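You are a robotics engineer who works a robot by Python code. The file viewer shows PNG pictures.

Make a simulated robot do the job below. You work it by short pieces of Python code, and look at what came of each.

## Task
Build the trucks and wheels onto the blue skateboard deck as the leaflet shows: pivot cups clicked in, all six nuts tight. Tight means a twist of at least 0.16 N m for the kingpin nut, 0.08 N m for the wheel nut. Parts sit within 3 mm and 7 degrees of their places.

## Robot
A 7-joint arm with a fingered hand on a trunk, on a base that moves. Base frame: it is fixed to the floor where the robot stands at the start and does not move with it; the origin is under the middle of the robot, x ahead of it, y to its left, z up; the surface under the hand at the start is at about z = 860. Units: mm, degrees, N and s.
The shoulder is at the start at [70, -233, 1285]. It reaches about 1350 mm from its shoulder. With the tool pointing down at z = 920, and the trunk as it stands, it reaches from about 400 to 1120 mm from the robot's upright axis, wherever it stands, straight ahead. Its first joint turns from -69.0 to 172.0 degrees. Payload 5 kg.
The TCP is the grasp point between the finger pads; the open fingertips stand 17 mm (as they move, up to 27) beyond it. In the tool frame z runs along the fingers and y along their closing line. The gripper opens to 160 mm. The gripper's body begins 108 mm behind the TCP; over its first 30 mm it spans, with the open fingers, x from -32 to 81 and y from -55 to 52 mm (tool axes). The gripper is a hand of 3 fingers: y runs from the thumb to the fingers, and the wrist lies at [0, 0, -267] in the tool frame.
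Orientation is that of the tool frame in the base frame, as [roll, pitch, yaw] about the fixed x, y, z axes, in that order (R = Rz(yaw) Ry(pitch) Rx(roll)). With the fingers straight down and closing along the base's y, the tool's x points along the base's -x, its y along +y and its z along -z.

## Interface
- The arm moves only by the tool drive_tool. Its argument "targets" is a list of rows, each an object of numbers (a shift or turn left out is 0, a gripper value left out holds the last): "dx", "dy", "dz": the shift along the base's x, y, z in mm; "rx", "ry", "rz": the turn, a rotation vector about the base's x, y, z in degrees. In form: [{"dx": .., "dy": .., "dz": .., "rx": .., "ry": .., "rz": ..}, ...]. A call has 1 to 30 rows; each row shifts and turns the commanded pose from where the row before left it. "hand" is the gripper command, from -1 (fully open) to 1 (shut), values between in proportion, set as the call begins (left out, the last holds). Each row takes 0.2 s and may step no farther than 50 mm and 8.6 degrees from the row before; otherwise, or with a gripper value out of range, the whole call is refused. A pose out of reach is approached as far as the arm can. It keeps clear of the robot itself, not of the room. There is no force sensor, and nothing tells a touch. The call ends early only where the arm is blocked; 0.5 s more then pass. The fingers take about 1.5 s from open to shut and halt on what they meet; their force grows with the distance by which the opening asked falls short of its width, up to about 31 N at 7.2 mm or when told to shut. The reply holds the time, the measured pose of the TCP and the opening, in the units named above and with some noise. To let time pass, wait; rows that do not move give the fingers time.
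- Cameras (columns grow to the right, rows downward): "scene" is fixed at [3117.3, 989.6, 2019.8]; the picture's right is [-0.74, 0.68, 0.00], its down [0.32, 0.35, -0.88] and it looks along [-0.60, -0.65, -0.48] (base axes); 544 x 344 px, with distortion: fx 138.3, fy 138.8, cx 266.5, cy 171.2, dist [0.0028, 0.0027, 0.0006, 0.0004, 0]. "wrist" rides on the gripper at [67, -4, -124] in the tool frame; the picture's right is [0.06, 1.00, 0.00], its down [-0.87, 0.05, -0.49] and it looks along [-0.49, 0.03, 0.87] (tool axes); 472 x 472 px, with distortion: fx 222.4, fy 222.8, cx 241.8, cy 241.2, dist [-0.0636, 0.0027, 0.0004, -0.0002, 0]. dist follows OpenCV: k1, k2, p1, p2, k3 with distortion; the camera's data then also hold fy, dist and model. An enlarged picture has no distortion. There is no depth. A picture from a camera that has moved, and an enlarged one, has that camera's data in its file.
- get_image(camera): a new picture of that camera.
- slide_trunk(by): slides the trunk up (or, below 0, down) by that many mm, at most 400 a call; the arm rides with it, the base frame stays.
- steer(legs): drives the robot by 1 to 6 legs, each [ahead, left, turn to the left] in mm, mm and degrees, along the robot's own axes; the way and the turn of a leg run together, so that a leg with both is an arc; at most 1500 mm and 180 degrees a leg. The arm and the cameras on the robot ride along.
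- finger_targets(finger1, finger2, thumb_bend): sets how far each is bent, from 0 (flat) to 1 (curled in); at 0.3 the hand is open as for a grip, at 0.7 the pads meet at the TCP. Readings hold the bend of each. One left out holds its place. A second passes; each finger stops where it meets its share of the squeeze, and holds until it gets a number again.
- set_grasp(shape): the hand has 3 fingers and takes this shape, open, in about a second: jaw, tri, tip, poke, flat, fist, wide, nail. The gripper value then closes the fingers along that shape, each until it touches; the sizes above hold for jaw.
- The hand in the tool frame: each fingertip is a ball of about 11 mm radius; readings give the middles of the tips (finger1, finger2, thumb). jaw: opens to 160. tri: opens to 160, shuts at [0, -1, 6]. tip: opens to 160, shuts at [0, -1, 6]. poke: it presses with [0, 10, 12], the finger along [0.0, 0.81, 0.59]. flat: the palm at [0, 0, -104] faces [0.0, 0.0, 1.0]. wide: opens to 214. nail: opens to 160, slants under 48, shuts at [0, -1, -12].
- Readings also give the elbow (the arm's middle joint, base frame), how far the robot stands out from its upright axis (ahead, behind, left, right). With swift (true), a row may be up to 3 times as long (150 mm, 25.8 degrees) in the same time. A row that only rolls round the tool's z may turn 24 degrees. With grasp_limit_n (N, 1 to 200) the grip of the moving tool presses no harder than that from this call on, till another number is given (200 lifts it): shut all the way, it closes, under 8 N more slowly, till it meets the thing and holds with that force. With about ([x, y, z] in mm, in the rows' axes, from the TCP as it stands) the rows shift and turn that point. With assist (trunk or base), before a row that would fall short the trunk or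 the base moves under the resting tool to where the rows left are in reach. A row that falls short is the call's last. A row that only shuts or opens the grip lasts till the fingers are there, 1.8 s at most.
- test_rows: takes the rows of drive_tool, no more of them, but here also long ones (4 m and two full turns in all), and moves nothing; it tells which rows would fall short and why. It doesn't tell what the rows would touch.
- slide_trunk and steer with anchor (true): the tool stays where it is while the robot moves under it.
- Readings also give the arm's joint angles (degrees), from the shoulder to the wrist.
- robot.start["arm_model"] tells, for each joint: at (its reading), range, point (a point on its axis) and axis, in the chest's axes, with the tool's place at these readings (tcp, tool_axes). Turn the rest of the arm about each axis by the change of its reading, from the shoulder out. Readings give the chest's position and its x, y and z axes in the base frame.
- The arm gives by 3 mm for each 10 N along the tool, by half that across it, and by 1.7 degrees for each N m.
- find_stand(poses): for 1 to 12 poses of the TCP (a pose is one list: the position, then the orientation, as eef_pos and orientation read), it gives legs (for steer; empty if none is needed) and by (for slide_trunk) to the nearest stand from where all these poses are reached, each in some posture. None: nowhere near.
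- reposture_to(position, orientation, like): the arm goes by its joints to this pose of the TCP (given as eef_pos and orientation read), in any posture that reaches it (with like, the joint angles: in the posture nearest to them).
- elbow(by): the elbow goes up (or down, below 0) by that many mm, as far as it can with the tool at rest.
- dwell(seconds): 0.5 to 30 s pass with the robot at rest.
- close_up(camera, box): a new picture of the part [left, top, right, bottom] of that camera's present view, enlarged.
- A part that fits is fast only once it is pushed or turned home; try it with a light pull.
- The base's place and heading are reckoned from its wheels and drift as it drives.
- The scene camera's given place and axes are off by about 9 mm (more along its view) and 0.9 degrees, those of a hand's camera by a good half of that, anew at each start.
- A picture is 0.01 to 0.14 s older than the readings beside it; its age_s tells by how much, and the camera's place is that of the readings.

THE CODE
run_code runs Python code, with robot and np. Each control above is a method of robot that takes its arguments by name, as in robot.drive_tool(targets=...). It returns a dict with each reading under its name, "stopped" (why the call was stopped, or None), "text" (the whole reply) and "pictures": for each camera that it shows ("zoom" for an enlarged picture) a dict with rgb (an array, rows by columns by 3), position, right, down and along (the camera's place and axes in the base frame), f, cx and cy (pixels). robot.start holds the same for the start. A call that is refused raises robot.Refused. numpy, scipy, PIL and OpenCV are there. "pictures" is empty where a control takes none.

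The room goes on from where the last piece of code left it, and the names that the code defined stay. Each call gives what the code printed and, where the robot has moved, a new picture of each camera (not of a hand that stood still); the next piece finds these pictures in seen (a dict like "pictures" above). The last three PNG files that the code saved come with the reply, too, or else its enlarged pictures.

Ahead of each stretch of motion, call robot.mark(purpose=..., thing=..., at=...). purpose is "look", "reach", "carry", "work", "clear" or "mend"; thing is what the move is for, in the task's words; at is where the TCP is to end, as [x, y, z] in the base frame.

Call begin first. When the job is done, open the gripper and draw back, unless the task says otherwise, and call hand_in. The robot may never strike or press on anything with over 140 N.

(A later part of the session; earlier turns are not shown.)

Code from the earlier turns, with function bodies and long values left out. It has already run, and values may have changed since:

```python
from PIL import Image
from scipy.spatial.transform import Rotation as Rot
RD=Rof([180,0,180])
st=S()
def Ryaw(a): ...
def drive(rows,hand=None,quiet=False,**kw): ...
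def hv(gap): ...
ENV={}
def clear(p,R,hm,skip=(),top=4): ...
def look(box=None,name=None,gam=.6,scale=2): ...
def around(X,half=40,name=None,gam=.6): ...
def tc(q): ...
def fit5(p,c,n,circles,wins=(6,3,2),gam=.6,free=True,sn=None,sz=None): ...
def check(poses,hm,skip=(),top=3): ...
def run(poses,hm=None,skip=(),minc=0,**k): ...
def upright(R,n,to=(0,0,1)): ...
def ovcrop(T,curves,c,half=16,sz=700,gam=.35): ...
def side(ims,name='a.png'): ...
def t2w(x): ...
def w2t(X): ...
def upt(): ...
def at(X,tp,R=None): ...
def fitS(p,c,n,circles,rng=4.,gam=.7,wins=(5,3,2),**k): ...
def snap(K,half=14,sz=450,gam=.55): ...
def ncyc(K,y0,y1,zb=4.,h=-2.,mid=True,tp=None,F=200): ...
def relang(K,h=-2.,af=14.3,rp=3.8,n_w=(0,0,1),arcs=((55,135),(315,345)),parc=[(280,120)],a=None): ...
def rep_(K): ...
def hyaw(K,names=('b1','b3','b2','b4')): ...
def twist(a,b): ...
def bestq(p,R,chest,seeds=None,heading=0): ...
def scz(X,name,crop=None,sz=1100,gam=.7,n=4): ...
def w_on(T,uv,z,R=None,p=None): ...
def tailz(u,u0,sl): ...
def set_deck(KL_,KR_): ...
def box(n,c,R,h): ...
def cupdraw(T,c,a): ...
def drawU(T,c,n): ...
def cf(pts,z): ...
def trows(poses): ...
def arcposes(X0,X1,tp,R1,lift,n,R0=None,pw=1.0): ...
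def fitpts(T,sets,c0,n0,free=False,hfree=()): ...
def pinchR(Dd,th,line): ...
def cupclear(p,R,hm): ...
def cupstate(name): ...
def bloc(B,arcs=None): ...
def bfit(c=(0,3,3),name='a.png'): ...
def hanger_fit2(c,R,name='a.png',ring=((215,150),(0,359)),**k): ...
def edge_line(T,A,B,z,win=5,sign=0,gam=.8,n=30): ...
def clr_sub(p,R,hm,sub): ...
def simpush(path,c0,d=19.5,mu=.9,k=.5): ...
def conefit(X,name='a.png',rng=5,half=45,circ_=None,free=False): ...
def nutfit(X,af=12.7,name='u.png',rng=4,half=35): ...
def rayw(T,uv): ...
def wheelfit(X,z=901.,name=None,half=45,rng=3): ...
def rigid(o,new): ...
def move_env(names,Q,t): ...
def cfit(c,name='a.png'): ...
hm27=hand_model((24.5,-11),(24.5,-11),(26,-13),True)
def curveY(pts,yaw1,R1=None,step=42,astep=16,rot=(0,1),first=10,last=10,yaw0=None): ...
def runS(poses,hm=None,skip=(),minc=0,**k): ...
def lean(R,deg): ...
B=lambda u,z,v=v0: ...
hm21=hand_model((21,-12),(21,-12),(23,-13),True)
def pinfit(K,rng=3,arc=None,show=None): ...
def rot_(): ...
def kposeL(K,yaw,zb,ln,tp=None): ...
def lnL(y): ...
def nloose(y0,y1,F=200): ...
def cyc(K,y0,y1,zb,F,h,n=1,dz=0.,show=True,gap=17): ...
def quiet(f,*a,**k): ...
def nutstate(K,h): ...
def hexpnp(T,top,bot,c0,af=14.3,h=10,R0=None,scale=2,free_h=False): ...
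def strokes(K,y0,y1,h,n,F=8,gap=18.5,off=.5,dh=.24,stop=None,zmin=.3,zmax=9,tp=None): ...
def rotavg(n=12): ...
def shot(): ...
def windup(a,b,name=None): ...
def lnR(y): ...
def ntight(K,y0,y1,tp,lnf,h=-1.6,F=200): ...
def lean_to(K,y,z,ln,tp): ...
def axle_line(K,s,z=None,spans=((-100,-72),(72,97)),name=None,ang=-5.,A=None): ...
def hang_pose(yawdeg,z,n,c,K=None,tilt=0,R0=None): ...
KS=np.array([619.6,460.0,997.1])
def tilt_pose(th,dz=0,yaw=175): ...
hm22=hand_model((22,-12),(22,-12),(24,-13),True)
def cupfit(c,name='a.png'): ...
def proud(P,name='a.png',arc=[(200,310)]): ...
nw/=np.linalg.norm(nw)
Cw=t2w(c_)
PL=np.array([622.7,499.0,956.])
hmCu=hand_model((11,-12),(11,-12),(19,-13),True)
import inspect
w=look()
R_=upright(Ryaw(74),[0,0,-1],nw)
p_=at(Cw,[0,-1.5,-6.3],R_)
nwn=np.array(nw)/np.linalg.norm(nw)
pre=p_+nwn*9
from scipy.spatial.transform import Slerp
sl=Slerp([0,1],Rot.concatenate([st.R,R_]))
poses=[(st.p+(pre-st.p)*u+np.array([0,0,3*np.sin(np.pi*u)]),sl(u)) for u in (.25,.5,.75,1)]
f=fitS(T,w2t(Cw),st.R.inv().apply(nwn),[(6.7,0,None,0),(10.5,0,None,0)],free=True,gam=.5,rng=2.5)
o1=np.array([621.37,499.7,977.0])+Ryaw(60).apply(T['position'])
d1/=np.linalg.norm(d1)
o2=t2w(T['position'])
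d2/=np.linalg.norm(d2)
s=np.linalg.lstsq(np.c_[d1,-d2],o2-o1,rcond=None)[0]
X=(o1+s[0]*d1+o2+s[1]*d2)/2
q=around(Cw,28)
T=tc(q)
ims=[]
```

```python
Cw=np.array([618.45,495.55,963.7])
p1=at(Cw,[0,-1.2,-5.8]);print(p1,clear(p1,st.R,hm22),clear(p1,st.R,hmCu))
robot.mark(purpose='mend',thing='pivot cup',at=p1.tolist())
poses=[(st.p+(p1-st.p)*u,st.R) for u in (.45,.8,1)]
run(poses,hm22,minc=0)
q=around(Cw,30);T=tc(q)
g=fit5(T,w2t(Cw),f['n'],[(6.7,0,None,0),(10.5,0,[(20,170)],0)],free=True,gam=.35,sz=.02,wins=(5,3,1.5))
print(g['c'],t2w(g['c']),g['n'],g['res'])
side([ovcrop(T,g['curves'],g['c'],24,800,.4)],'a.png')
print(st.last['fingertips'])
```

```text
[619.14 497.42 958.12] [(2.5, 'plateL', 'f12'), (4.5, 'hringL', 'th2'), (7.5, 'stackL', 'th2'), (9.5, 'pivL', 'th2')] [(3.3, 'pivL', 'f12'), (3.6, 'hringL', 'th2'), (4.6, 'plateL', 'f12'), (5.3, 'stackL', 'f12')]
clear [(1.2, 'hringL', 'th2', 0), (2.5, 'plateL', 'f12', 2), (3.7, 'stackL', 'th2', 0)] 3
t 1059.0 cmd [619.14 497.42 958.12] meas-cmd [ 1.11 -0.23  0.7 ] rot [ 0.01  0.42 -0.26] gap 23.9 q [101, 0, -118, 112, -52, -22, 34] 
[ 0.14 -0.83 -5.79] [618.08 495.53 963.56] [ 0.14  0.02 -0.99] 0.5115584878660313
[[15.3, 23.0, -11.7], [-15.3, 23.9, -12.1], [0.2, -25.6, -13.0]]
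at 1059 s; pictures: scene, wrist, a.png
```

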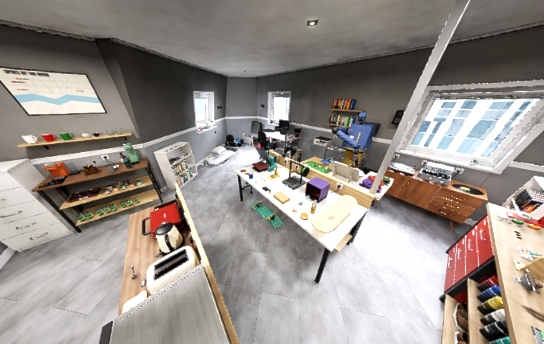

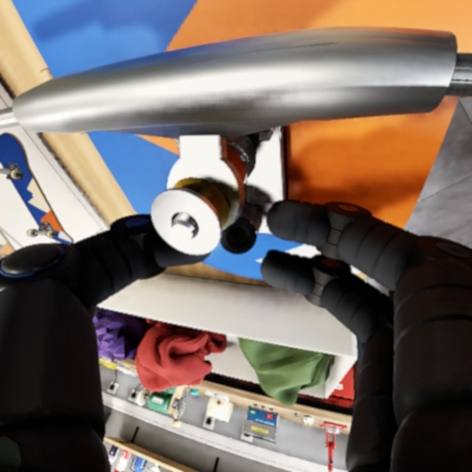

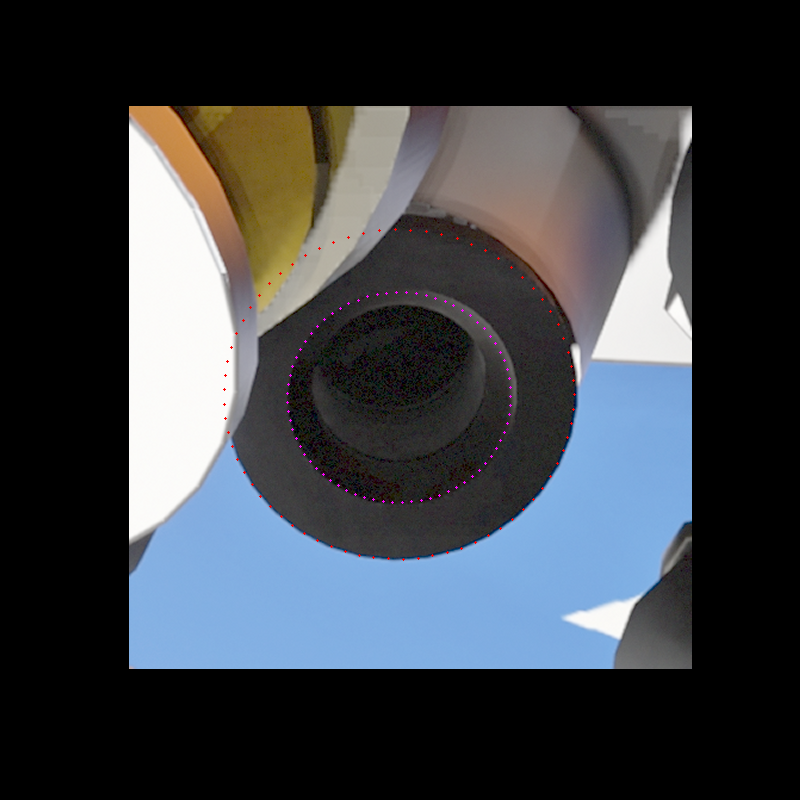

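```python
robot.mark(purpose='mend',thing='pivot cup',at=st.p.tolist())
r=drive([{}]*1,hand=hv(2),grasp_limit_n=3,quiet=True);print(r['clock'],r['finger_gap'],r['fingertips'])
r=robot.dwell(seconds=.5);st.last=r;print(r['clock'],r['finger_gap'],r['fingertips'])
q=around(Cw,30);T=tc(q)
g=fit5(T,w2t(Cw),f['n'],[(6.7,0,None,0),(10.5,0,[(60,130)],0)],free=True,gam=.35,sz=.02,wins=(8,4,1.5))
print(g['c'],t2w(g['c']),g['n'],g['res'])
side([ovcrop(T,g['curves'],g['c'],24,800,.4)],'a.png')
```

```text
1060.7 4.1 [[15.1, 9.3, -12.6], [-15.0, 10.2, -11.8], [0.0, -18.5, -12.9]]
1061.2 3.7 [[15.1, 9.3, -12.6], [-15.0, 10.2, -11.8], [0.0, -18.5, -12.9]]
[-0.06 -1.03 -5.81] [618.3  495.66 963.7 ] [ 0.07 -0.12 -0.99] 0.6606988507329017
at 1061 s; pictures: scene, wrist, a.png
```

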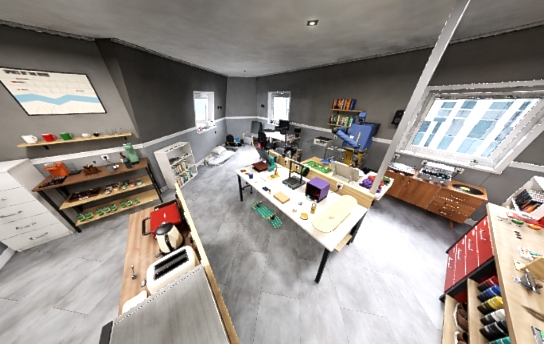

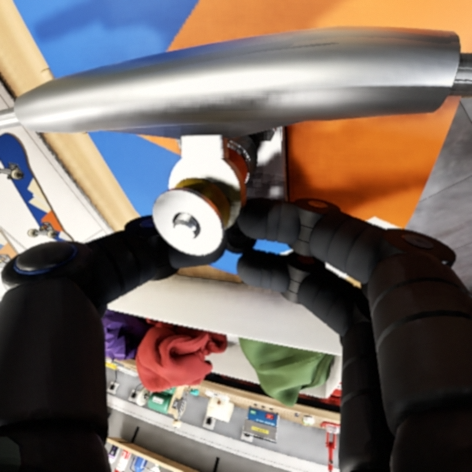

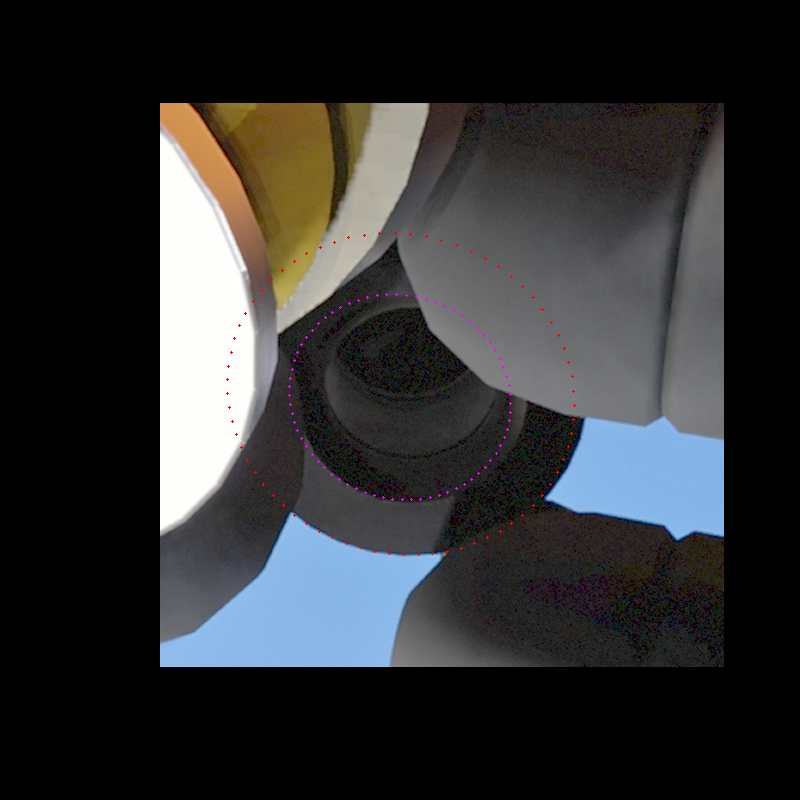

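```python
nm,H=hmCu
print([(n,h.round(1).tolist()) for n,h in zip(nm,H)][26:27],[(n,h.round(1).tolist()) for n,h in zip(nm,H)][80:81])
# earlier cup holds in the log
prev=None
for i,(p,R,r) in enumerate(st.log):
    t=np.array(r['fingertips'])
    if t[2,2]<-10 and 1<r['finger_gap']<9 and (i>len(st.log)-40 or i<60): print(i,r['clock'],p,r['finger_gap'],t.tolist())
cC=np.array([-0.2,-0.3,-5.8])
R0=st.R;R1=Ryaw(66);sl=Slerp([0,1],Rot.concatenate([R0,R1]))
C0=t2w(cC);C1=np.r_[PL[:2],978.]
poses=[]
for u,w,hx in ((.08,0,.08),(.18,.05,.2),(.32,.2,.4),(.48,.42,.62),(.65,.66,.82),(.83,.87,.95),(1,1,1)):
    R_=sl(w);C=np.r_[C0[:2]+(C1-C0)[:2]*hx,C0[2]+(C1-C0)[2]*u];poses.append((at(C,cC,R_),R_));print(C,clear(*poses[-1],hmCu,top=3))
```

```text
[('f12', [15.0, 11.0, -12.0, 11.0])] [('th2', [0.0, -19.0, -13.0, 11.0])]
49 113.2 [ 915.71 -102.35  869.  ] 8.5 [[15.0, 12.7, -12.3], [-14.9, 12.6, -11.8], [-0.4, -18.9, -13.7]]
50 114.5 [ 915.71 -102.35  897.  ] 7.8 [[15.0, 12.7, -12.3], [-14.9, 12.6, -11.8], [0.2, -18.6, -13.4]]
51 118.8 [ 627.22  465.57 1011.64] 7.8 [[15.5, 11.4, -12.5], [-15.2, 12.4, -11.8], [0.2, -18.6, -13.4]]
52 119.4 [ 627.99  464.84 1000.18] 7.8 [[15.5, 11.4, -12.5], [-15.2, 12.4, -11.8], [0.2, -18.6, -13.4]]
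53 121.1 [627.18 465.18 987.18] 2.9 [[15.0, 8.6, -13.0], [-14.6, 9.5, -12.7], [-0.1, -13.9, -13.5]]
485 1028.0 [586.68 426.67 974.84] 6.6 [[14.7, 14.0, -12.3], [-14.8, 13.4, -12.2], [-1.1, -16.2, -12.4]]
489 1034.5 [621.15 499.97 955.3 ] 4.6 [[14.9, 10.3, -12.0], [-14.9, 10.4, -11.0], [-0.7, -18.5, -12.5]]
490 1035.2 [621.15 499.97 959.8 ] 4.3 [[14.4, 10.0, -10.9], [-14.9, 10.4, -11.0], [-0.7, -18.5, -12.5]]
491 1036.0 [621.15 499.97 970.8 ] 4.1 [[14.4, 10.0, -10.9], [-14.9, 10.4, -11.0], [-0.7, -18.5, -12.5]]
492 1037.0 [621.15 499.97 955.3 ] 4.3 [[14.4, 10.0, -10.9], [-14.9, 10.4, -11.0], [-0.2, -20.8, -12.5]]
501 1048.8 [621.37 499.7  954.3 ] 5.7 [[14.5, 9.4, -12.2], [-14.7, 12.0, -10.3], [0.0, -20.4, -13.7]]
502 1049.8 [621.37 499.7  958.8 ] 1.3 [[14.7, 8.1, -12.7], [-15.7, 6.3, -12.2], [-0.7, -15.4, -13.9]]
505 1052.8 [621.37 499.7  955.  ] 4.8 [[14.7, 9.4, -13.3], [-15.5, 11.7, -11.7], [0.1, -18.8, -13.2]]
506 1053.7 [621.37 499.7  956.2 ] 3.3 [[15.0, 8.1, -12.8], [-14.3, 10.4, -12.2], [-0.2, -16.4, -13.4]]
507 1054.7 [621.37 499.7  959.5 ] 2.4 [[15.0, 8.1, -12.8], [-14.8, 10.0, -11.2], [-0.2, -16.4, -13.4]]
512 1060.7 [619.14 497.42 958.12] 4.1 [[15.1, 9.3, -12.6], [-15.0, 10.2, -11.8], [0.0, -18.5, -12.9]]
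[618.07 496.25 964.72] [(3.2, 'hringL', 'f12'), (3.4, 'pivL', 'f12'), (5.2, 'stackL', 'f12')]
[618.67 496.61 966.16] [(2.7, 'hringL', 'f12'), (3.8, 'pivL', 'f12'), (5.3, 'stackL', 'f12')]
[619.68 497.21 968.18] [(2.7, 'hringL', 'f12'), (5.1, 'pivL', 'f12'), (5.7, 'stackL', 'f12')]
[620.79 497.86 970.49] [(3.3, 'hringL', 'f12'), (6.3, 'stackL', 'f12'), (7.7, 'pivL', 'f12')]
[621.79 498.46 972.95] [(4.0, 'hringL', 'f12'), (7.0, 'stackL', 'f12'), (11.0, 'pivL', 'f12')]
[622.45 498.85 975.55] [(4.7, 'hringL', 'f12'), (7.7, 'stackL', 'f12'), (14.7, 'pivL', 'f12')]
[622.7 499.  978. ] [(5.4, 'hringL', 'f12'), (8.1, 'stackL', 'f12'), (16.8, 'kingL', 'f12')]
at 1061 s; pictures: none, as the robot has not moved
```

```python
robot.mark(purpose='mend',thing='pivot cup',at=poses[-1][0].tolist())
r=run(poses,hmCu,minc=1)
print(r['fingertips'])
q=around(t2w(cC),34);T=tc(q)
g=fitS(T,cC,[0,0,-1],[(6.7,0,[(30,290)],0),(10.5,0,[(60,130),(200,280)],0)],free=True,gam=.4,rng=2.5,sz=.02)
print(g['c'],t2w(g['c']),g['n'],g['res'])
side([ovcrop(T,g['curves'],g['c'],28,900,.4)],'a.png')
```

```text
clear [(2.6, 'hringL', 'f12', 2), (3.3, 'pivL', 'f12', 0), (5.0, 'plateL', 'f12', 0)] 7
t 1063.2 cmd [622.34 498.94 972.2 ] meas-cmd [ 2.81 -0.54 -0.36] rot [-0.05  0.26 -0.14] gap 3.3 q [102, -6, -114, 96, -64, 9, 36] 
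[[14.7, 9.2, -12.2], [-14.4, 10.1, -11.5], [0.3, -17.1, -13.1]]
[ 0.14  0.23 -5.8 ] [622.08 498.91 978.  ] [ 0.05  0.06 -1.  ] 0.46665518702051556
at 1063 s; pictures: scene, wrist, a.png
```

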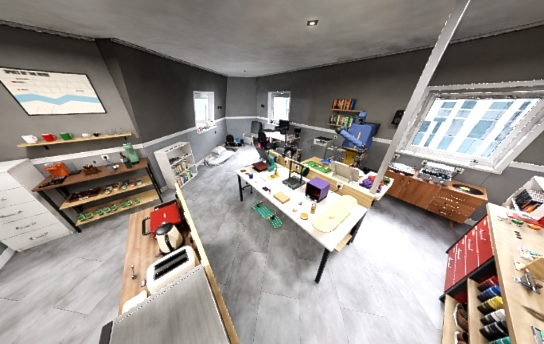

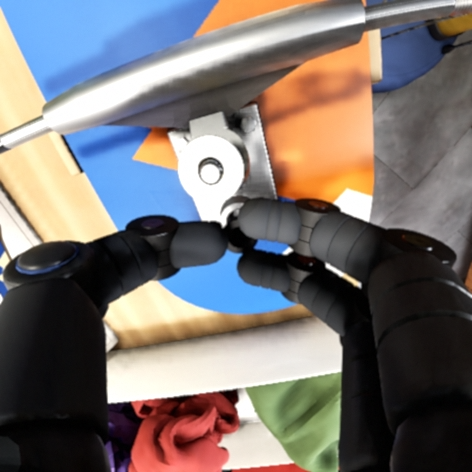

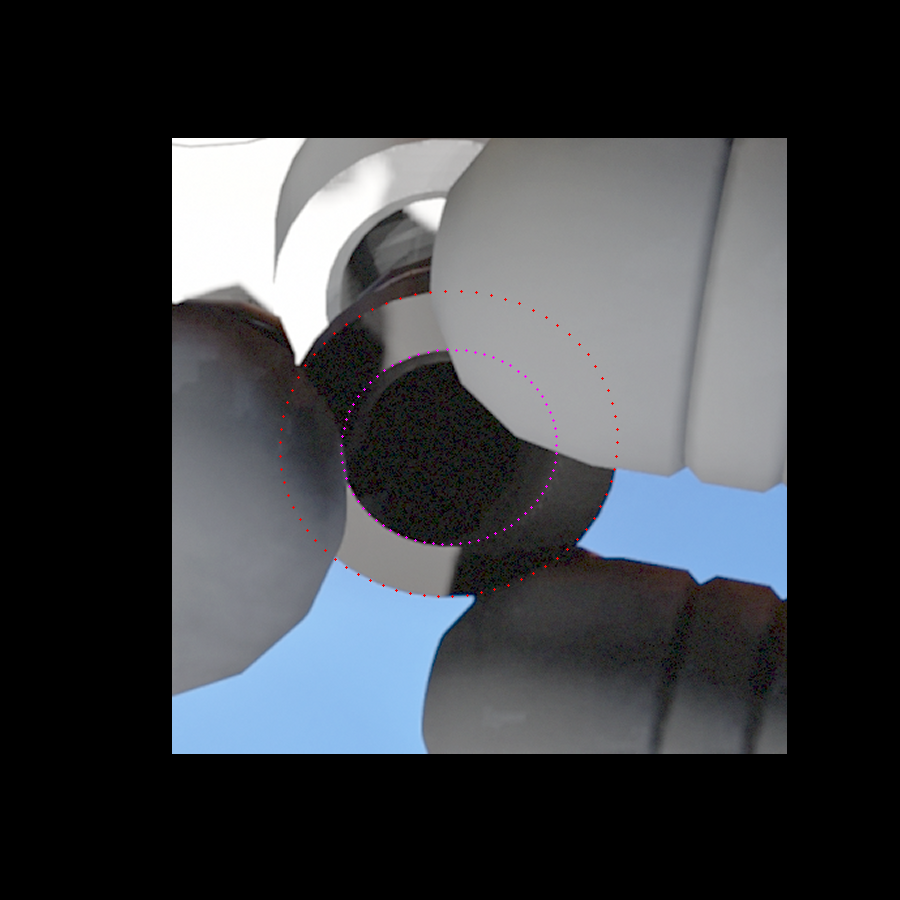

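```python
q=around(PL+[0,0,5],34);T=tc(q)
for r2 in (8.4,8.7,9.0,9.3):
    b=fitS(T,w2t(PL),upt(),[(12.5,0,[(185,265)],0),(r2,0,[(175,265)],0)],free=False,gam=.8,rng=3,sz=.02)
    print(r2,b['c'],t2w(b['c']),b['res'])
b=fit5(T,w2t(PL),upt(),[(12.5,0,[(185,265)],0)],free=False,gam=.8,wins=(10,5,2),sz=.02);print(b['c'],t2w(b['c']),b['res'])
g=fitS(T,cC,[0,0,-1],[(6.7,0,[(30,290)],0),(10.5,0,[(60,130),(200,280),(0,40)],0)],free=True,gam=.4,rng=2.5)
print('cup free',g['c'],t2w(g['c']),g['n'],g['res'])
side([ovcrop(T,b['curves']+g['curves'],b['c'],22,900,.7)],'a.png')
im,_=snap(KS);side([im],'b.png')
```

```text
8.4 [-0.19 -0.5  16.2 ] [622.88 498.91 956.  ] 0.9586660825994958
8.7 [ 0.09 -0.21 16.2 ] [622.5  498.77 956.  ] 0.28635939588639125
9.0 [-0.04  0.06 16.2 ] [622.3 499.  956. ] 0.2722445814018999
9.3 [-0.08  0.38 16.2 ] [622.03 499.17 956.  ] 0.35150384395014667
[ 0.06 -0.18 16.2 ] [622.49 498.81 956.  ] 0.2119421776805499
cup free [ 0.17  0.22 -5.94] [622.08 498.87 978.14] [ 0.05  0.03 -1.  ] 0.4078892273106183
at 1063 s; pictures: a.png, b.png
```

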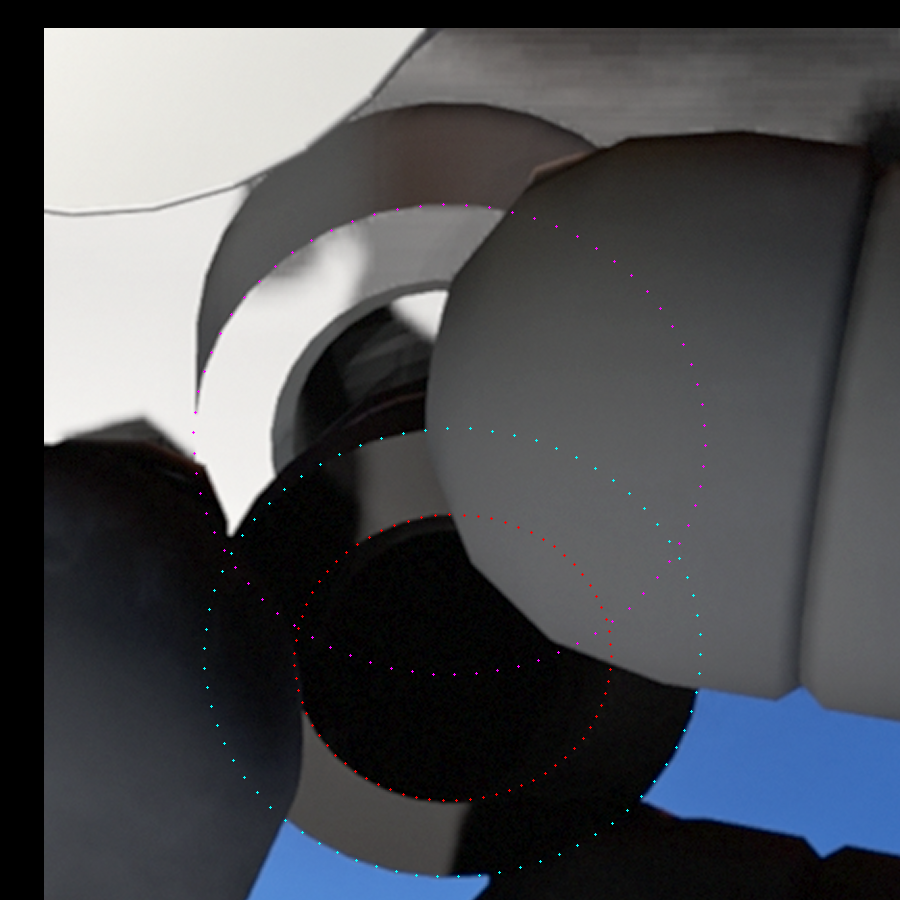

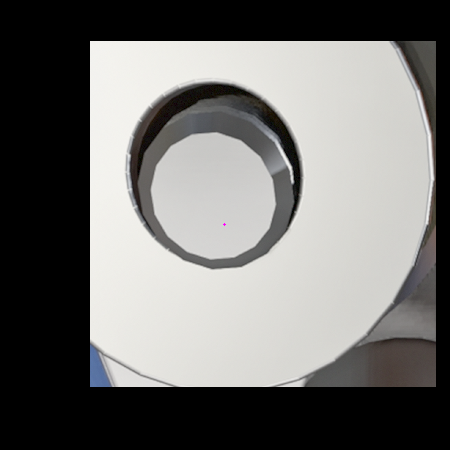

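```python
PL=np.array([622.55,498.85,956.])
p0=st.p.copy();p1=np.r_[p0[:2]+[0.1,-0.2],955.4]
robot.mark(purpose='carry',thing='pivot cup',at=p1.tolist())
poses=[(np.r_[p1[:2],z],st.R) for z in (968,964.5,961,958,955.4)]
r=run(poses,hmCu,skip=('pivL',),minc=1);print(r['fingertips'])
q=around(t2w(cC),34);T=tc(q)
g=fitS(T,cC,[0,0,-1],[(6.7,0,[(30,290)],0),(10.5,0,[(60,130),(200,280),(0,40)],0)],free=True,gam=.4,rng=2.5)
print('cup free',g['c'],t2w(g['c']),g['n'],g['res'])
side([ovcrop(T,g['curves'],g['c'],22,900,.5)],'a.png')
```

```text
clear [(4.9, 'hringL', 'f12', 0), (7.9, 'stackL', 'f12', 0), (10.4, 'plateL', 'f12', 4)] 5
t 1064.5 cmd [622.44 498.74 955.4 ] meas-cmd [1.86 0.09 1.52] rot [-0.14  0.31 -0.1 ] gap 3.7 q [101, -6, -115, 96, -63, 8, 35] 
[[14.7, 9.2, -12.2], [-14.4, 10.1, -11.5], [0.3, -17.1, -13.1]]
cup free [ 1.14  0.49 -8.15] [621.53 497.9  963.55] [ 0.    0.02 -1.  ] 0.5192159142260789
at 1065 s; pictures: scene, wrist, a.png
```

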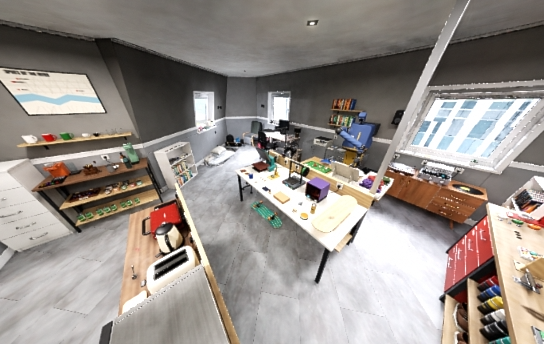

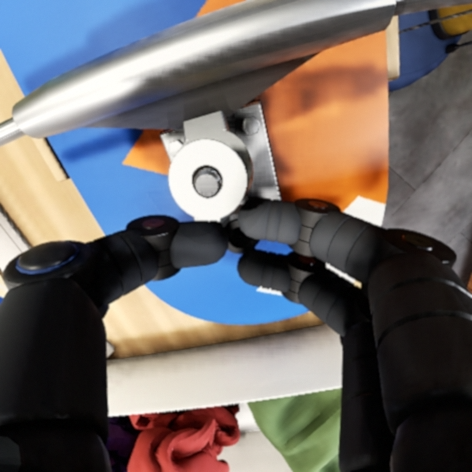

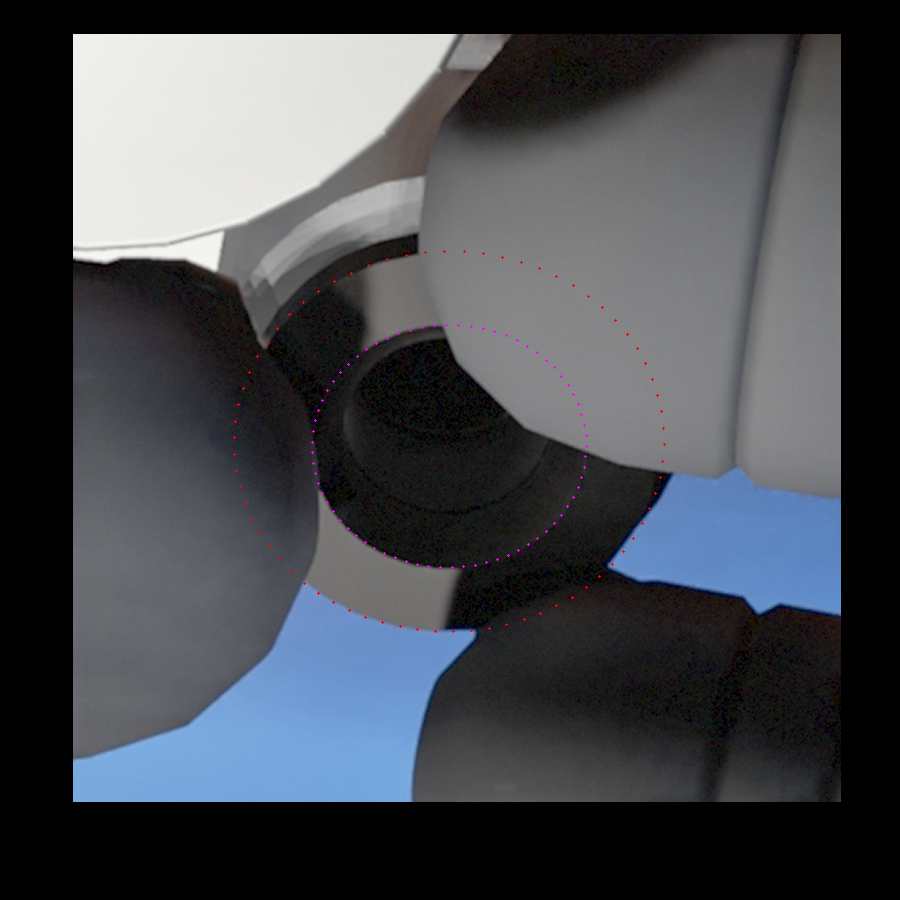

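```python
for i,(p,R,r) in enumerate(st.log):
    near=min(np.linalg.norm(p[:2]-PL[:2]),np.linalg.norm(p[:2]-np.array([588.3,54.1])))
    if near<9 and p[2]<975:
        print(i,r['clock'],p,'yaw',round((R*RD.inv()).as_euler('xyz',degrees=True)[2]),'m',np.round(np.array(r['eef_pos'])-p,1),r['finger_gap'],r['fingertips'])
```

```text
221 462.3 [587.54  52.3  961.3 ] yaw 92 m [ 1.1 -1.1 -0.8] 30.5 [[15.2, 25.7, -11.2], [-15.1, 26.3, -11.5], [-0.2, -26.8, -13.1]]
222 463.1 [587.59  51.77 954.7 ] yaw 92 m [ 0.7 -0.5 -0.5] 30.5 [[15.2, 25.7, -11.2], [-15.1, 26.3, -11.5], [-0.2, -26.8, -13.1]]
223 464.8 [587.59  51.77 954.7 ] yaw 92 m [ 2.1 -0.6  0.6] 3.4 [[15.0, 9.6, -10.7], [-14.4, 11.0, -11.4], [0.1, -18.5, -11.8]]
224 465.6 [587.59  51.77 958.7 ] yaw 92 m [ 1.5 -0.4 -1.2] 2.9 [[15.0, 9.6, -10.7], [-14.4, 11.0, -11.4], [0.1, -18.5, -11.8]]
225 466.8 [587.59  51.77 958.7 ] yaw 92 m [ 1.4 -0.8 -1.4] 25.7 [[15.1, 24.7, -12.2], [-14.8, 24.9, -12.2], [0.1, -26.6, -12.6]]
226 467.5 [587.89  51.87 955.9 ] yaw 92 m [ 0.1 -1.4 -0.8] 25.7 [[15.1, 24.7, -12.2], [-14.8, 24.9, -12.2], [0.1, -26.6, -12.6]]
227 469.0 [587.89  51.87 955.9 ] yaw 92 m [-0.1 -1.1 -0.9] 5.1 [[15.2, 10.1, -11.9], [-15.3, 11.1, -12.2], [-0.3, -19.1, -13.0]]
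228 469.9 [587.89  51.87 970.9 ] yaw 92 m [ 1.1  0.1 -1.1] 3.2 [[14.9, 9.4, -11.1], [-15.1, 11.3, -11.2], [0.1, -17.9, -13.1]]
229 470.8 [587.89  51.87 955.9 ] yaw 92 m [ 0.7  0.3 -0.3] 3.2 [[15.0, 10.2, -12.0], [-15.1, 11.3, -11.2], [-0.9, -17.7, -11.8]]
230 472.3 [587.89  51.87 961.9 ] yaw 92 m [ 0.1  0.4 -0.5] 10.2 [[14.1, 17.7, -11.0], [-15.1, 16.2, -10.2], [0.2, -17.9, -13.3]]
231 473.4 [587.89  51.87 961.9 ] yaw 92 m [ 0.3 -0.1 -0.9] 0.0 [[14.9, 4.2, -15.3], [-14.9, 3.7, -13.5], [0.3, -4.8, -16.2]]
232 479.8 [587.89  51.87 946.5 ] yaw 92 m [ 0.6 -0.3  5.6] 0.0 [[14.9, 4.2, -15.3], [-15.5, 4.0, -14.4], [-0.4, -4.1, -16.4]]
233 480.7 [587.89  51.87 941.  ] yaw 92 m [0.6 0.2 8.7] 0.0 [[15.0, 3.7, -15.4], [-15.3, 3.3, -15.3], [-1.0, -3.7, -17.4]]
234 481.6 [587.89  51.87 959.  ] yaw 92 m [ 0.6 -1.  -1.4] 0.0 [[14.5, 3.5, -12.9], [-15.4, 3.6, -13.0], [-0.2, -4.8, -14.9]]
235 483.8 [587.89  51.87 959.  ] yaw 92 m [ 0.7 -1.4 -1.6] 21.9 [[14.0, 21.2, -11.7], [-14.9, 22.1, -11.8], [1.1, -24.1, -13.0]]
236 484.5 [587.89  52.17 955.  ] yaw 92 m [ 1.  -1.1 -1.6] 22.5 [[14.0, 21.2, -11.7], [-14.9, 22.1, -11.8], [1.1, -24.1, -13.0]]
237 486.0 [587.89  52.17 955.  ] yaw 92 m [ 0.9 -0.8 -1.6] 5.3 [[15.0, 10.3, -11.9], [-15.1, 11.9, -10.2], [-0.1, -19.0, -12.3]]
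238 486.3 [587.89  52.17 956.3 ] yaw 92 m [ 1.  -0.8 -2.7] 5.0 [[14.5, 9.0, -12.1], [-15.1, 11.9, -10.2], [-0.1, -19.0, -12.3]]
239 487.0 [587.89  52.17 957.5 ] yaw 92 m [ 1.3 -0.7 -1.8] 2.6 [[14.5, 9.0, -12.1], [-14.9, 8.9, -11.7], [0.2, -15.7, -14.0]]
240 487.8 [587.89  52.17 957.5 ] yaw 92 m [ 1.3 -0.4 -1.9] 14.5 [[14.9, 18.1, -11.0], [-15.0, 18.6, -12.6], [0.3, -20.0, -12.6]]
241 488.2 [587.6  52.  954.2] yaw 92 m [ 1.  -1.  -0.9] 14.3 [[14.9, 18.1, -11.0], [-15.0, 18.6, -12.6], [0.3, -20.0, -12.6]]
242 489.4 [587.6  52.  954.2] yaw 92 m [ 1.  -0.3 -0.7] 3.6 [[15.1, 8.8, -11.0], [-15.2, 12.0, -11.5], [-0.3, -18.6, -13.5]]
243 490.3 [587.6  52.  958.2] yaw 92 m [ 2.2 -0.4 -1. ] 1.7 [[15.0, 7.3, -12.6], [-14.8, 9.3, -12.5], [-0.2, -16.3, -13.1]]
488 1033.1 [621.15 499.97 955.3 ] yaw 72 m [ 0.4 -0.7 -1.6] 23.1 [[14.9, 22.1, -12.0], [-14.3, 21.6, -11.0], [-0.6, -24.2, -13.2]]
489 1034.5 [621.15 499.97 955.3 ] yaw 72 m [ 0.8 -0.8 -1.5] 4.6 [[14.9, 10.3, -12.0], [-14.9, 10.4, -11.0], [-0.7, -18.5, -12.5]]
490 1035.2 [621.15 499.97 959.8 ] yaw 72 m [ 0.8 -0.7 -1.3] 4.3 [[14.4, 10.0, -10.9], [-14.9, 10.4, -11.0], [-0.7, -18.5, -12.5]]
491 1036.0 [621.15 499.97 970.8 ] yaw 72 m [ 0.5  0.  -0.5] 4.1 [[14.4, 10.0, -10.9], [-14.9, 10.4, -11.0], [-0.7, -18.5, -12.5]]
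492 1037.0 [621.15 499.97 955.3 ] yaw 72 m [ 2.  -1.8 -2.1] 4.3 [[14.4, 10.0, -10.9], [-14.9, 10.4, -11.0], [-0.2, -20.8, -12.5]]
493 1037.9 [621.15 499.97 955.3 ] yaw 72 m [ 1.7 -1.7 -2.1] 12.2 [[15.6, 16.8, -11.3], [-14.9, 17.0, -11.1], [0.3, -20.7, -12.1]]
494 1038.9 [623.14 500.35 961.5 ] yaw 60 m [ 2.1 -0.3 -1.7] 12.3 [[14.8, 18.5, -11.0], [-14.9, 17.0, -11.1], [0.0, -20.2, -11.5]]
495 1040.0 [623.14 500.35 961.5 ] yaw 60 m [ 2.1 -0.4 -1.5] 0.0 [[15.4, 4.8, -13.2], [-15.3, 4.8, -13.7], [0.0, -7.0, -15.3]]
496 1042.2 [623.14 500.35 945.5 ] yaw 60 m [-0.7  1.2  5.4] 0.0 [[15.0, 4.3, -15.1], [-15.1, 2.9, -15.5], [0.2, -3.9, -15.9]]
497 1043.3 [623.14 500.35 939.5 ] yaw 60 m [-1.3  1.6 10.5] 0.0 [[14.6, 3.5, -15.2], [-14.4, 2.8, -15.8], [-0.1, -4.7, -18.4]]
498 1044.4 [623.14 500.35 959.  ] yaw 60 m [ 1.6  0.2 -1.6] 0.0 [[15.1, 4.0, -13.3], [-15.7, 4.0, -13.3], [0.0, -4.5, -14.9]]
499 1046.6 [623.14 500.35 959.  ] yaw 60 m [ 1.6  0.4 -2. ] 20.5 [[15.1, 21.0, -12.6], [-14.9, 21.1, -12.7], [0.0, -23.3, -13.1]]
500 1047.4 [621.37 499.7  954.3 ] yaw 60 m [ 0.5  0.8 -1.5] 20.4 [[15.1, 21.0, -12.6], [-14.9, 21.1, -12.7], [0.0, -23.3, -13.1]]
501 1048.8 [621.37 499.7  954.3 ] yaw 60 m [ 0.8  1.  -1.3] 5.7 [[14.5, 9.4, -12.2], [-14.7, 12.0, -10.3], [0.0, -20.4, -13.7]]
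502 1049.8 [621.37 499.7  958.8 ] yaw 60 m [ 0.1 -1.3 -1.6] 1.3 [[14.7, 8.1, -12.7], [-15.7, 6.3, -12.2], [-0.7, -15.4, -13.9]]
503 1050.7 [621.37 499.7  958.8 ] yaw 60 m [ 0.1 -1.2 -1.8] 16.1 [[15.0, 18.7, -12.0], [-14.2, 19.2, -11.4], [0.1, -20.5, -12.8]]
504 1051.3 [621.37 499.7  955.  ] yaw 60 m [ 0.2 -0.3 -0.9] 16.5 [[15.0, 18.7, -12.0], [-14.2, 19.2, -11.4], [0.1, -20.5, -12.8]]
505 1052.8 [621.37 499.7  955.  ] yaw 60 m [ 1.8 -0.8 -1.4] 4.8 [[14.7, 9.4, -13.3], [-15.5, 11.7, -11.7], [0.1, -18.8, -13.2]]
506 1053.7 [621.37 499.7  956.2 ] yaw 60 m [ 1.5 -2.  -1.2] 3.3 [[15.0, 8.1, -12.8], [-14.3, 10.4, -12.2], [-0.2, -16.4, -13.4]]
507 1054.7 [621.37 499.7  959.5 ] yaw 60 m [ 1.3 -1.1 -0.2] 2.4 [[15.0, 8.1, -12.8], [-14.8, 10.0, -11.2], [-0.2, -16.4, -13.4]]
510 1058.2 [615.8  494.28 968.5 ] yaw 76 m [ 0.7 -1.  -1.1] 23.9 [[15.3, 23.0, -11.7], [-15.3, 23.9, -12.1], [0.2, -25.6, -13.0]]
511 1059.0 [619.14 497.42 958.12] yaw 76 m [ 0.3  0.2 -0.7] 23.9 [[15.3, 23.0, -11.7], [-15.3, 23.9, -12.1], [0.2, -25.6, -13.0]]
512 1060.7 [619.14 497.42 958.12] yaw 76 m [ 1.5 -0.4 -0.5] 4.1 [[15.1, 9.3, -12.6], [-15.0, 10.2, -11.8], [0.0, -18.5, -12.9]]
513 1063.2 [622.34 498.94 972.2 ] yaw 66 m [ 1.1  0.3 -0.2] 3.3 [[14.7, 9.2, -12.2], [-14.4, 10.1, -11.5], [0.3, -17.1, -13.1]]
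514 1064.5 [622.44 498.74 955.4 ] yaw 66 m [ 2.1 -0.6 -0.8] 3.7 [[14.7, 9.2, -12.2], [-14.4, 10.1, -11.5], [0.3, -17.1, -13.1]]
at 1065 s; pictures: none, as the robot has not moved
```

```python
robot.mark(purpose='work',thing='pivot cup',at=[623.0,500.1,939.5])
r=drive([{}],hand=hv(13),grasp_limit_n=30,quiet=True);print(r['clock'],r['finger_gap'],r['fingertips'])
t=np.array(r['fingertips']);assert t[2,1]<-19.5 and t[0,1]>13
r=run([(np.array([622.6,499.2,958.5]),Ryaw(63)),(np.array([622.9,499.9,962.]),Ryaw(60))]);print(r['fingertips'])
q=around(PL+[0,0,4],30);T=tc(q)
g=fitS(T,w2t(PL+[0,0,4.3]),upt(),[(6.7,0,[(30,330)],0),(10.5,0,[(60,130),(220,290)],0)],free=True,gam=.4,rng=2.5,sz=.02)
print(g['c'],t2w(g['c']),g['n'],g['res'])
side([ovcrop(T,g['curves'],g['c'],20,800,.5)],'a.png')
```

```text
1065.5 11.5 [[15.3, 17.3, -11.2], [-14.8, 17.2, -12.4], [-0.3, -17.9, -13.4]]
Traceback (most recent call last):
  File "code449", line 3, in <module>
    t=np.array(r['fingertips']);assert t[2,1]<-19.5 and t[0,1]>13
                                       ^^^^^^^^^^^^^^^^^^^^^^^^^^
AssertionError
at 1066 s; pictures: scene, wrist
```

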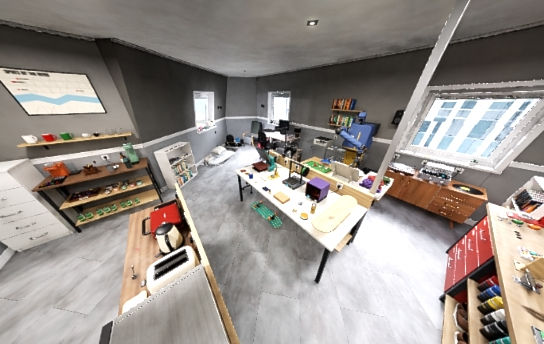

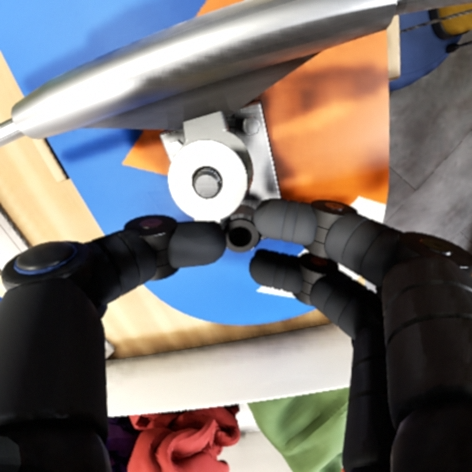

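```python
r=drive([{}],hand=hv(20),quiet=True);print(r['clock'],r['finger_gap'],r['fingertips'])
t=np.array(r['fingertips']);assert t[2,1]<-20.5 and t[0,1]>13
r=run([(np.array([622.6,499.2,958.5]),Ryaw(63)),(np.array([622.9,499.9,962.]),Ryaw(60))]);print(r['fingertips'])
q=around(PL+[0,0,4],30);T=tc(q)
g=fitS(T,w2t(PL+[0,0,4.3]),upt(),[(6.7,0,[(30,330)],0),(10.5,0,[(60,130),(220,290)],0)],free=True,gam=.4,rng=2.5,sz=.02)
print(g['c'],t2w(g['c']),g['n'],g['res'])
side([ovcrop(T,g['curves'],g['c'],20,800,.5)],'b.png')
print(proud(PL))
```

```text
1066.1 18.2 [[15.4, 20.3, -10.9], [-15.1, 20.2, -11.9], [0.0, -21.7, -13.6]]
t 1066.9 cmd [622.9 499.9 962. ] meas-cmd [ 1.51 -0.56  0.62] rot [ 0.07  0.48 -0.27] gap 18.3 q [100, -6, -114, 95, -64, 8, 41] 
[[15.4, 20.3, -10.9], [-15.1, 20.2, -11.9], [0.0, -21.7, -13.6]]
[1.03 0.06 1.7 ] [622.33 499.04 960.3 ] [ 0.    0.01 -1.  ] 0.2154896670358996
boss [622.17 499.4  956.  ] cup [622.29 499.01 960.42] 0.14 0.22 proud 3.83
(array([622.17, 499.4 , 956.  ]), np.float64(3.8320045145123465))
at 1067 s; pictures: scene, wrist, b.png, a.png
```

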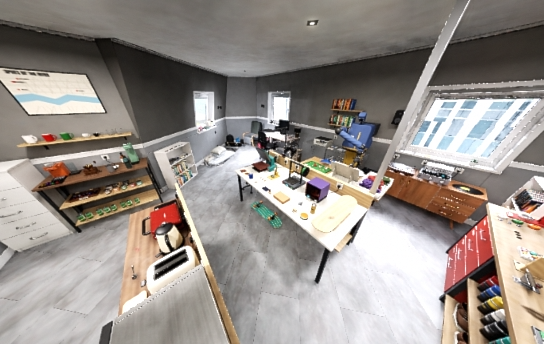

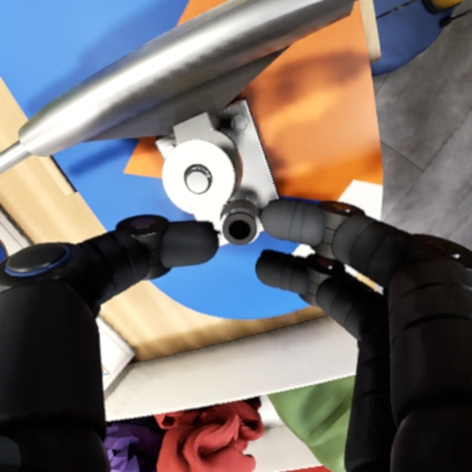

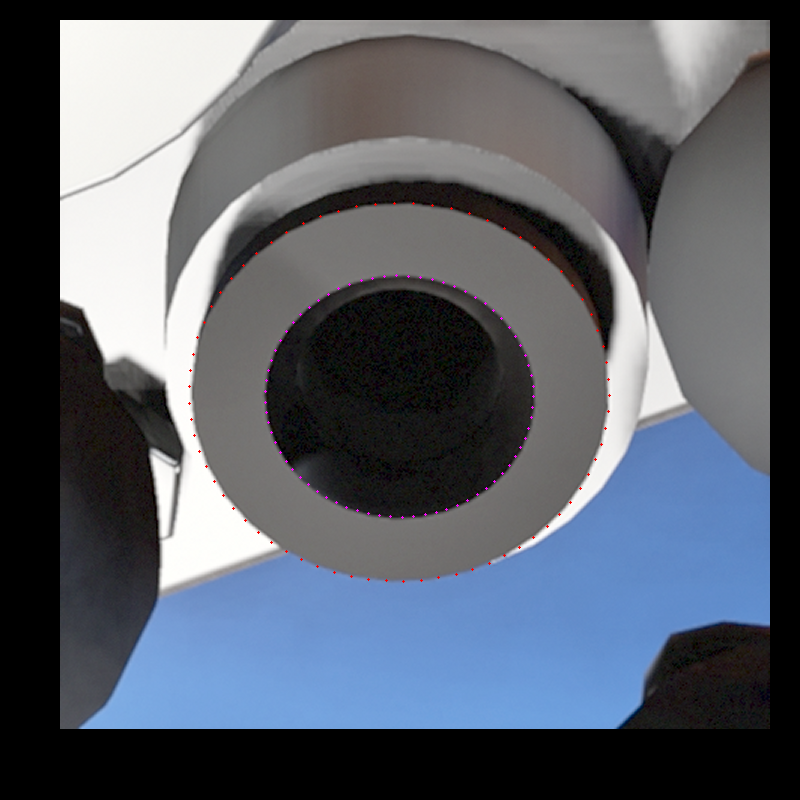

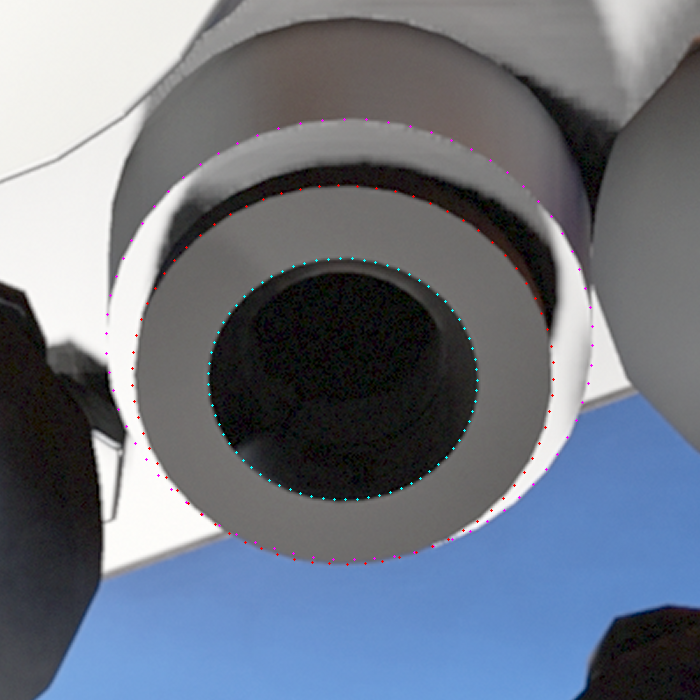

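```python
r=drive([{}],hand=1,quiet=True);print(r['clock'],r['finger_gap'],r['fingertips'])
pp=np.array([622.7,499.7])
poses=[(np.r_[pp,z],st.R) for z in (959,956,953,950,947,944.5,942,940,939.3,939.3)]
r=run(poses);print(np.array(r['eef_pos'])-st.p,r['fingertips'])
w=look();Image.fromarray((255*(w['rgb']/255.)**.6).astype(np.uint8)).resize((944,944),Image.BICUBIC).save('b.png')
r=run([(np.r_[pp,z],st.R) for z in (944,951,957,960)])
r=drive([{}],hand=hv(21),quiet=True);print(r['clock'],r['finger_gap'],r['fingertips'])
print(proud(PL))
```

```text
1068.2 0.3 [[15.0, 7.3, -12.6], [-14.8, 6.9, -12.6], [0.4, -10.4, -14.1]]
t 1070.4 cmd [622.7 499.7 939.3] meas-cmd [ 0.27  0.34 11.47] rot [ 0.29  0.25 -0.21] gap 0.3 q [100, -6, -115, 95, -63, 8, 41] 
[-0.2  1.5 10.2] [[14.4, 3.4, -15.5], [-14.5, 2.5, -16.9], [0.0, -3.6, -16.3]]
t 1072.0 cmd [622.7 499.7 960. ] meas-cmd [0.08 0.86 0.77] rot [ 0.15  0.35 -0.16] gap 0.3 q [101, -6, -114, 96, -64, 8, 41] 
1074.2 19.2 [[14.9, 21.1, -10.8], [-15.3, 21.0, -11.0], [-0.7, -23.0, -13.2]]
boss [622.43 498.44 956.  ] cup [622.42 498.45 959.  ] 0.19 0.19 proud 3.02
(array([622.43, 498.44, 956.  ]), np.float64(3.0225298484155285))
at 1074 s; pictures: scene, wrist, b.png, a.png
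```

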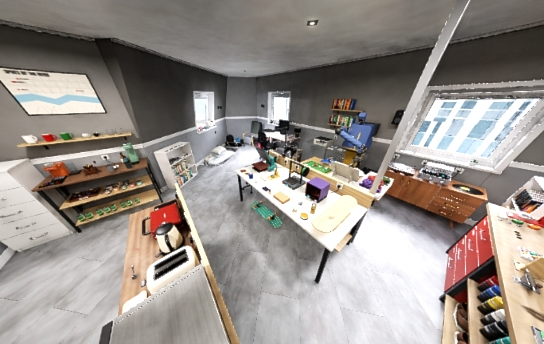

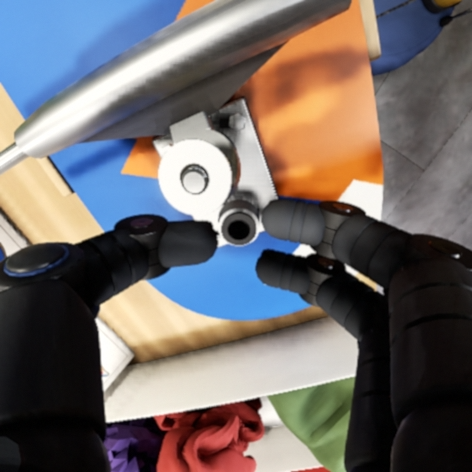

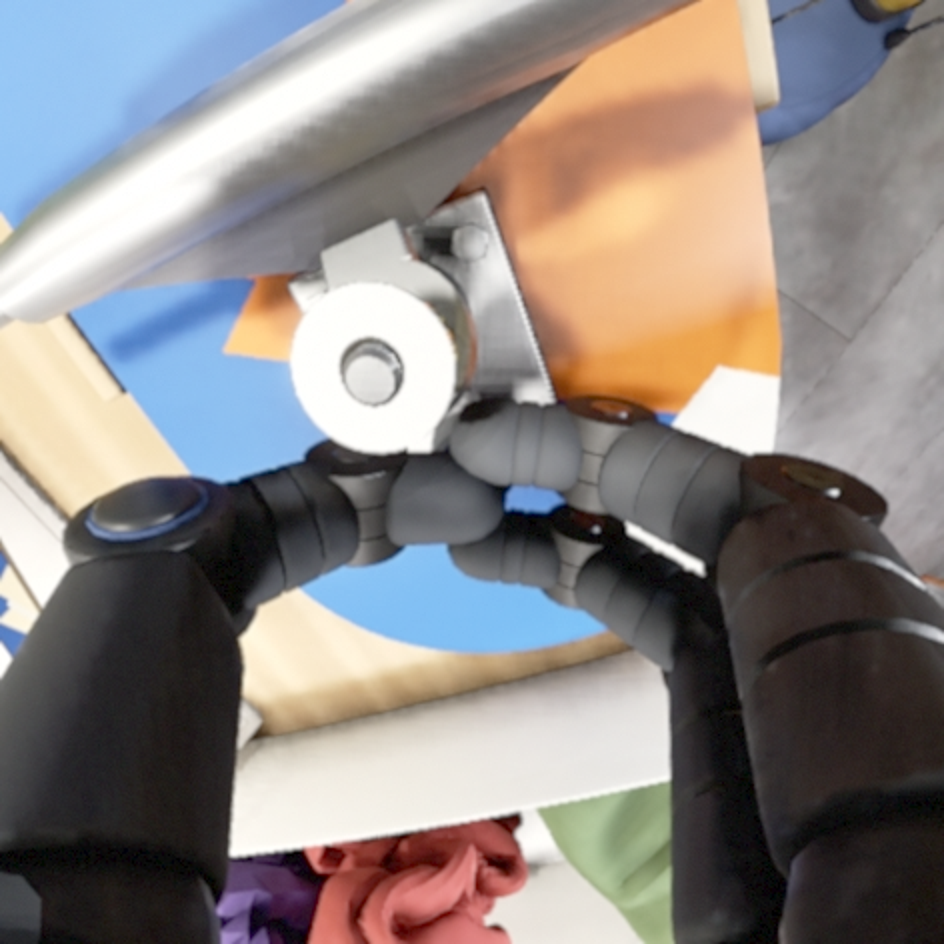

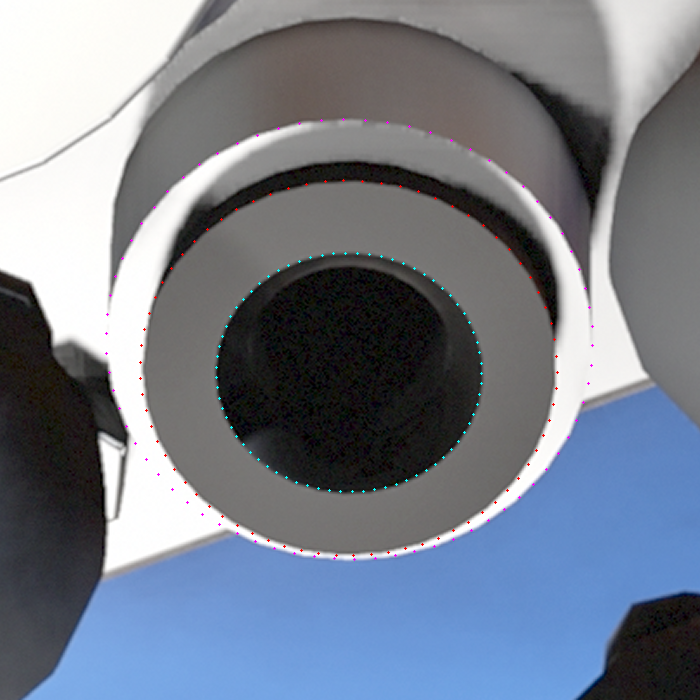

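```python
PL=np.array([622.45,498.5,956.])
p1=at(np.r_[PL[:2],955.2],[0,-1.3,0]);print(p1,clear(p1,st.R,hm21,skip=('pivL',)))
robot.mark(purpose='work',thing='pivot cup',at=(p1+[0,0,3]).tolist())
r=run([(np.r_[p1[:2],957],st.R),(p1,st.R)])
r=drive([{}],hand=hv(2),grasp_limit_n=4,quiet=True);print(r['clock'],np.array(r['eef_pos'])-st.p,r['finger_gap'],r['fingertips'])
def cupz():
    q=around(PL+[0,0,3],30);T=tc(q)
    g=fitS(T,w2t(PL+[0,0,3]),upt(),[(6.7,0,[(40,280)],0),(10.5,0,[(70,120),(235,262)],0)],free=False,gam=.4,rng=2.5,sz=.02)
    b=fit5(T,w2t(PL),upt(),[(12.5,0,[(232,262)],0)],free=False,wins=(6,3,2),sz=.02)
    o=T['position'];d=g['c']-o;s=np.linalg.lstsq(np.c_[d,-upt()],w2t(PL)-o,rcond=None)[0]
    print('cup',g['c'],t2w(g['c']),round(g['res'],2),'z on axis %.2f'%s[1],'boss',t2w(b['c']))
    return ovcrop(T,g['curves']+b['curves'],w2t(PL+[0,0,3]),17,600,.45)
ims=[cupz()]
r=drive([{'dz':.6},{'dz':.6}],quiet=True);print(r['clock'],np.array(r['eef_pos'])-st.p,r['finger_gap'],r['fingertips'])
ims.append(cupz());side(ims,'a.png')
```

```text
[621.32 499.15 955.2 ] [(7.6, 'hringL', 'th2'), (10.2, 'plateL', 'f12'), (10.6, 'stackL', 'th2'), (16.2, 'bossL', 'th2')]
t 1074.9 cmd [621.32 499.15 955.2 ] meas-cmd [ 1.17  0.08 -0.11] rot [-0.01  0.4  -0.16] gap 19.5 q [100, -6, -114, 96, -64, 8, 41] 
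1076.8 [-0.32  0.55 -0.5 ] 1.2 [[14.7, 6.0, -13.6], [-15.3, 9.7, -11.0], [0.0, -14.6, -13.4]]
cup [ 0.78 -2.06 -3.8 ] [622.71 497.44 959.  ] 0.65 z on axis 1.47 boss [622.65 498.31 956.  ]
1077.5 [ 0.78 -0.05 -0.9 ] 0.1 [[14.1, 5.8, -13.6], [-14.7, 9.0, -10.6], [0.5, -12.9, -14.1]]
cup [-0.01 -2.39 -2.6 ] [623.4  497.97 959.  ] 0.77 z on axis 3.02 boss [620.96 498.23 956.  ]
at 1078 s; pictures: scene, wrist, a.png
```

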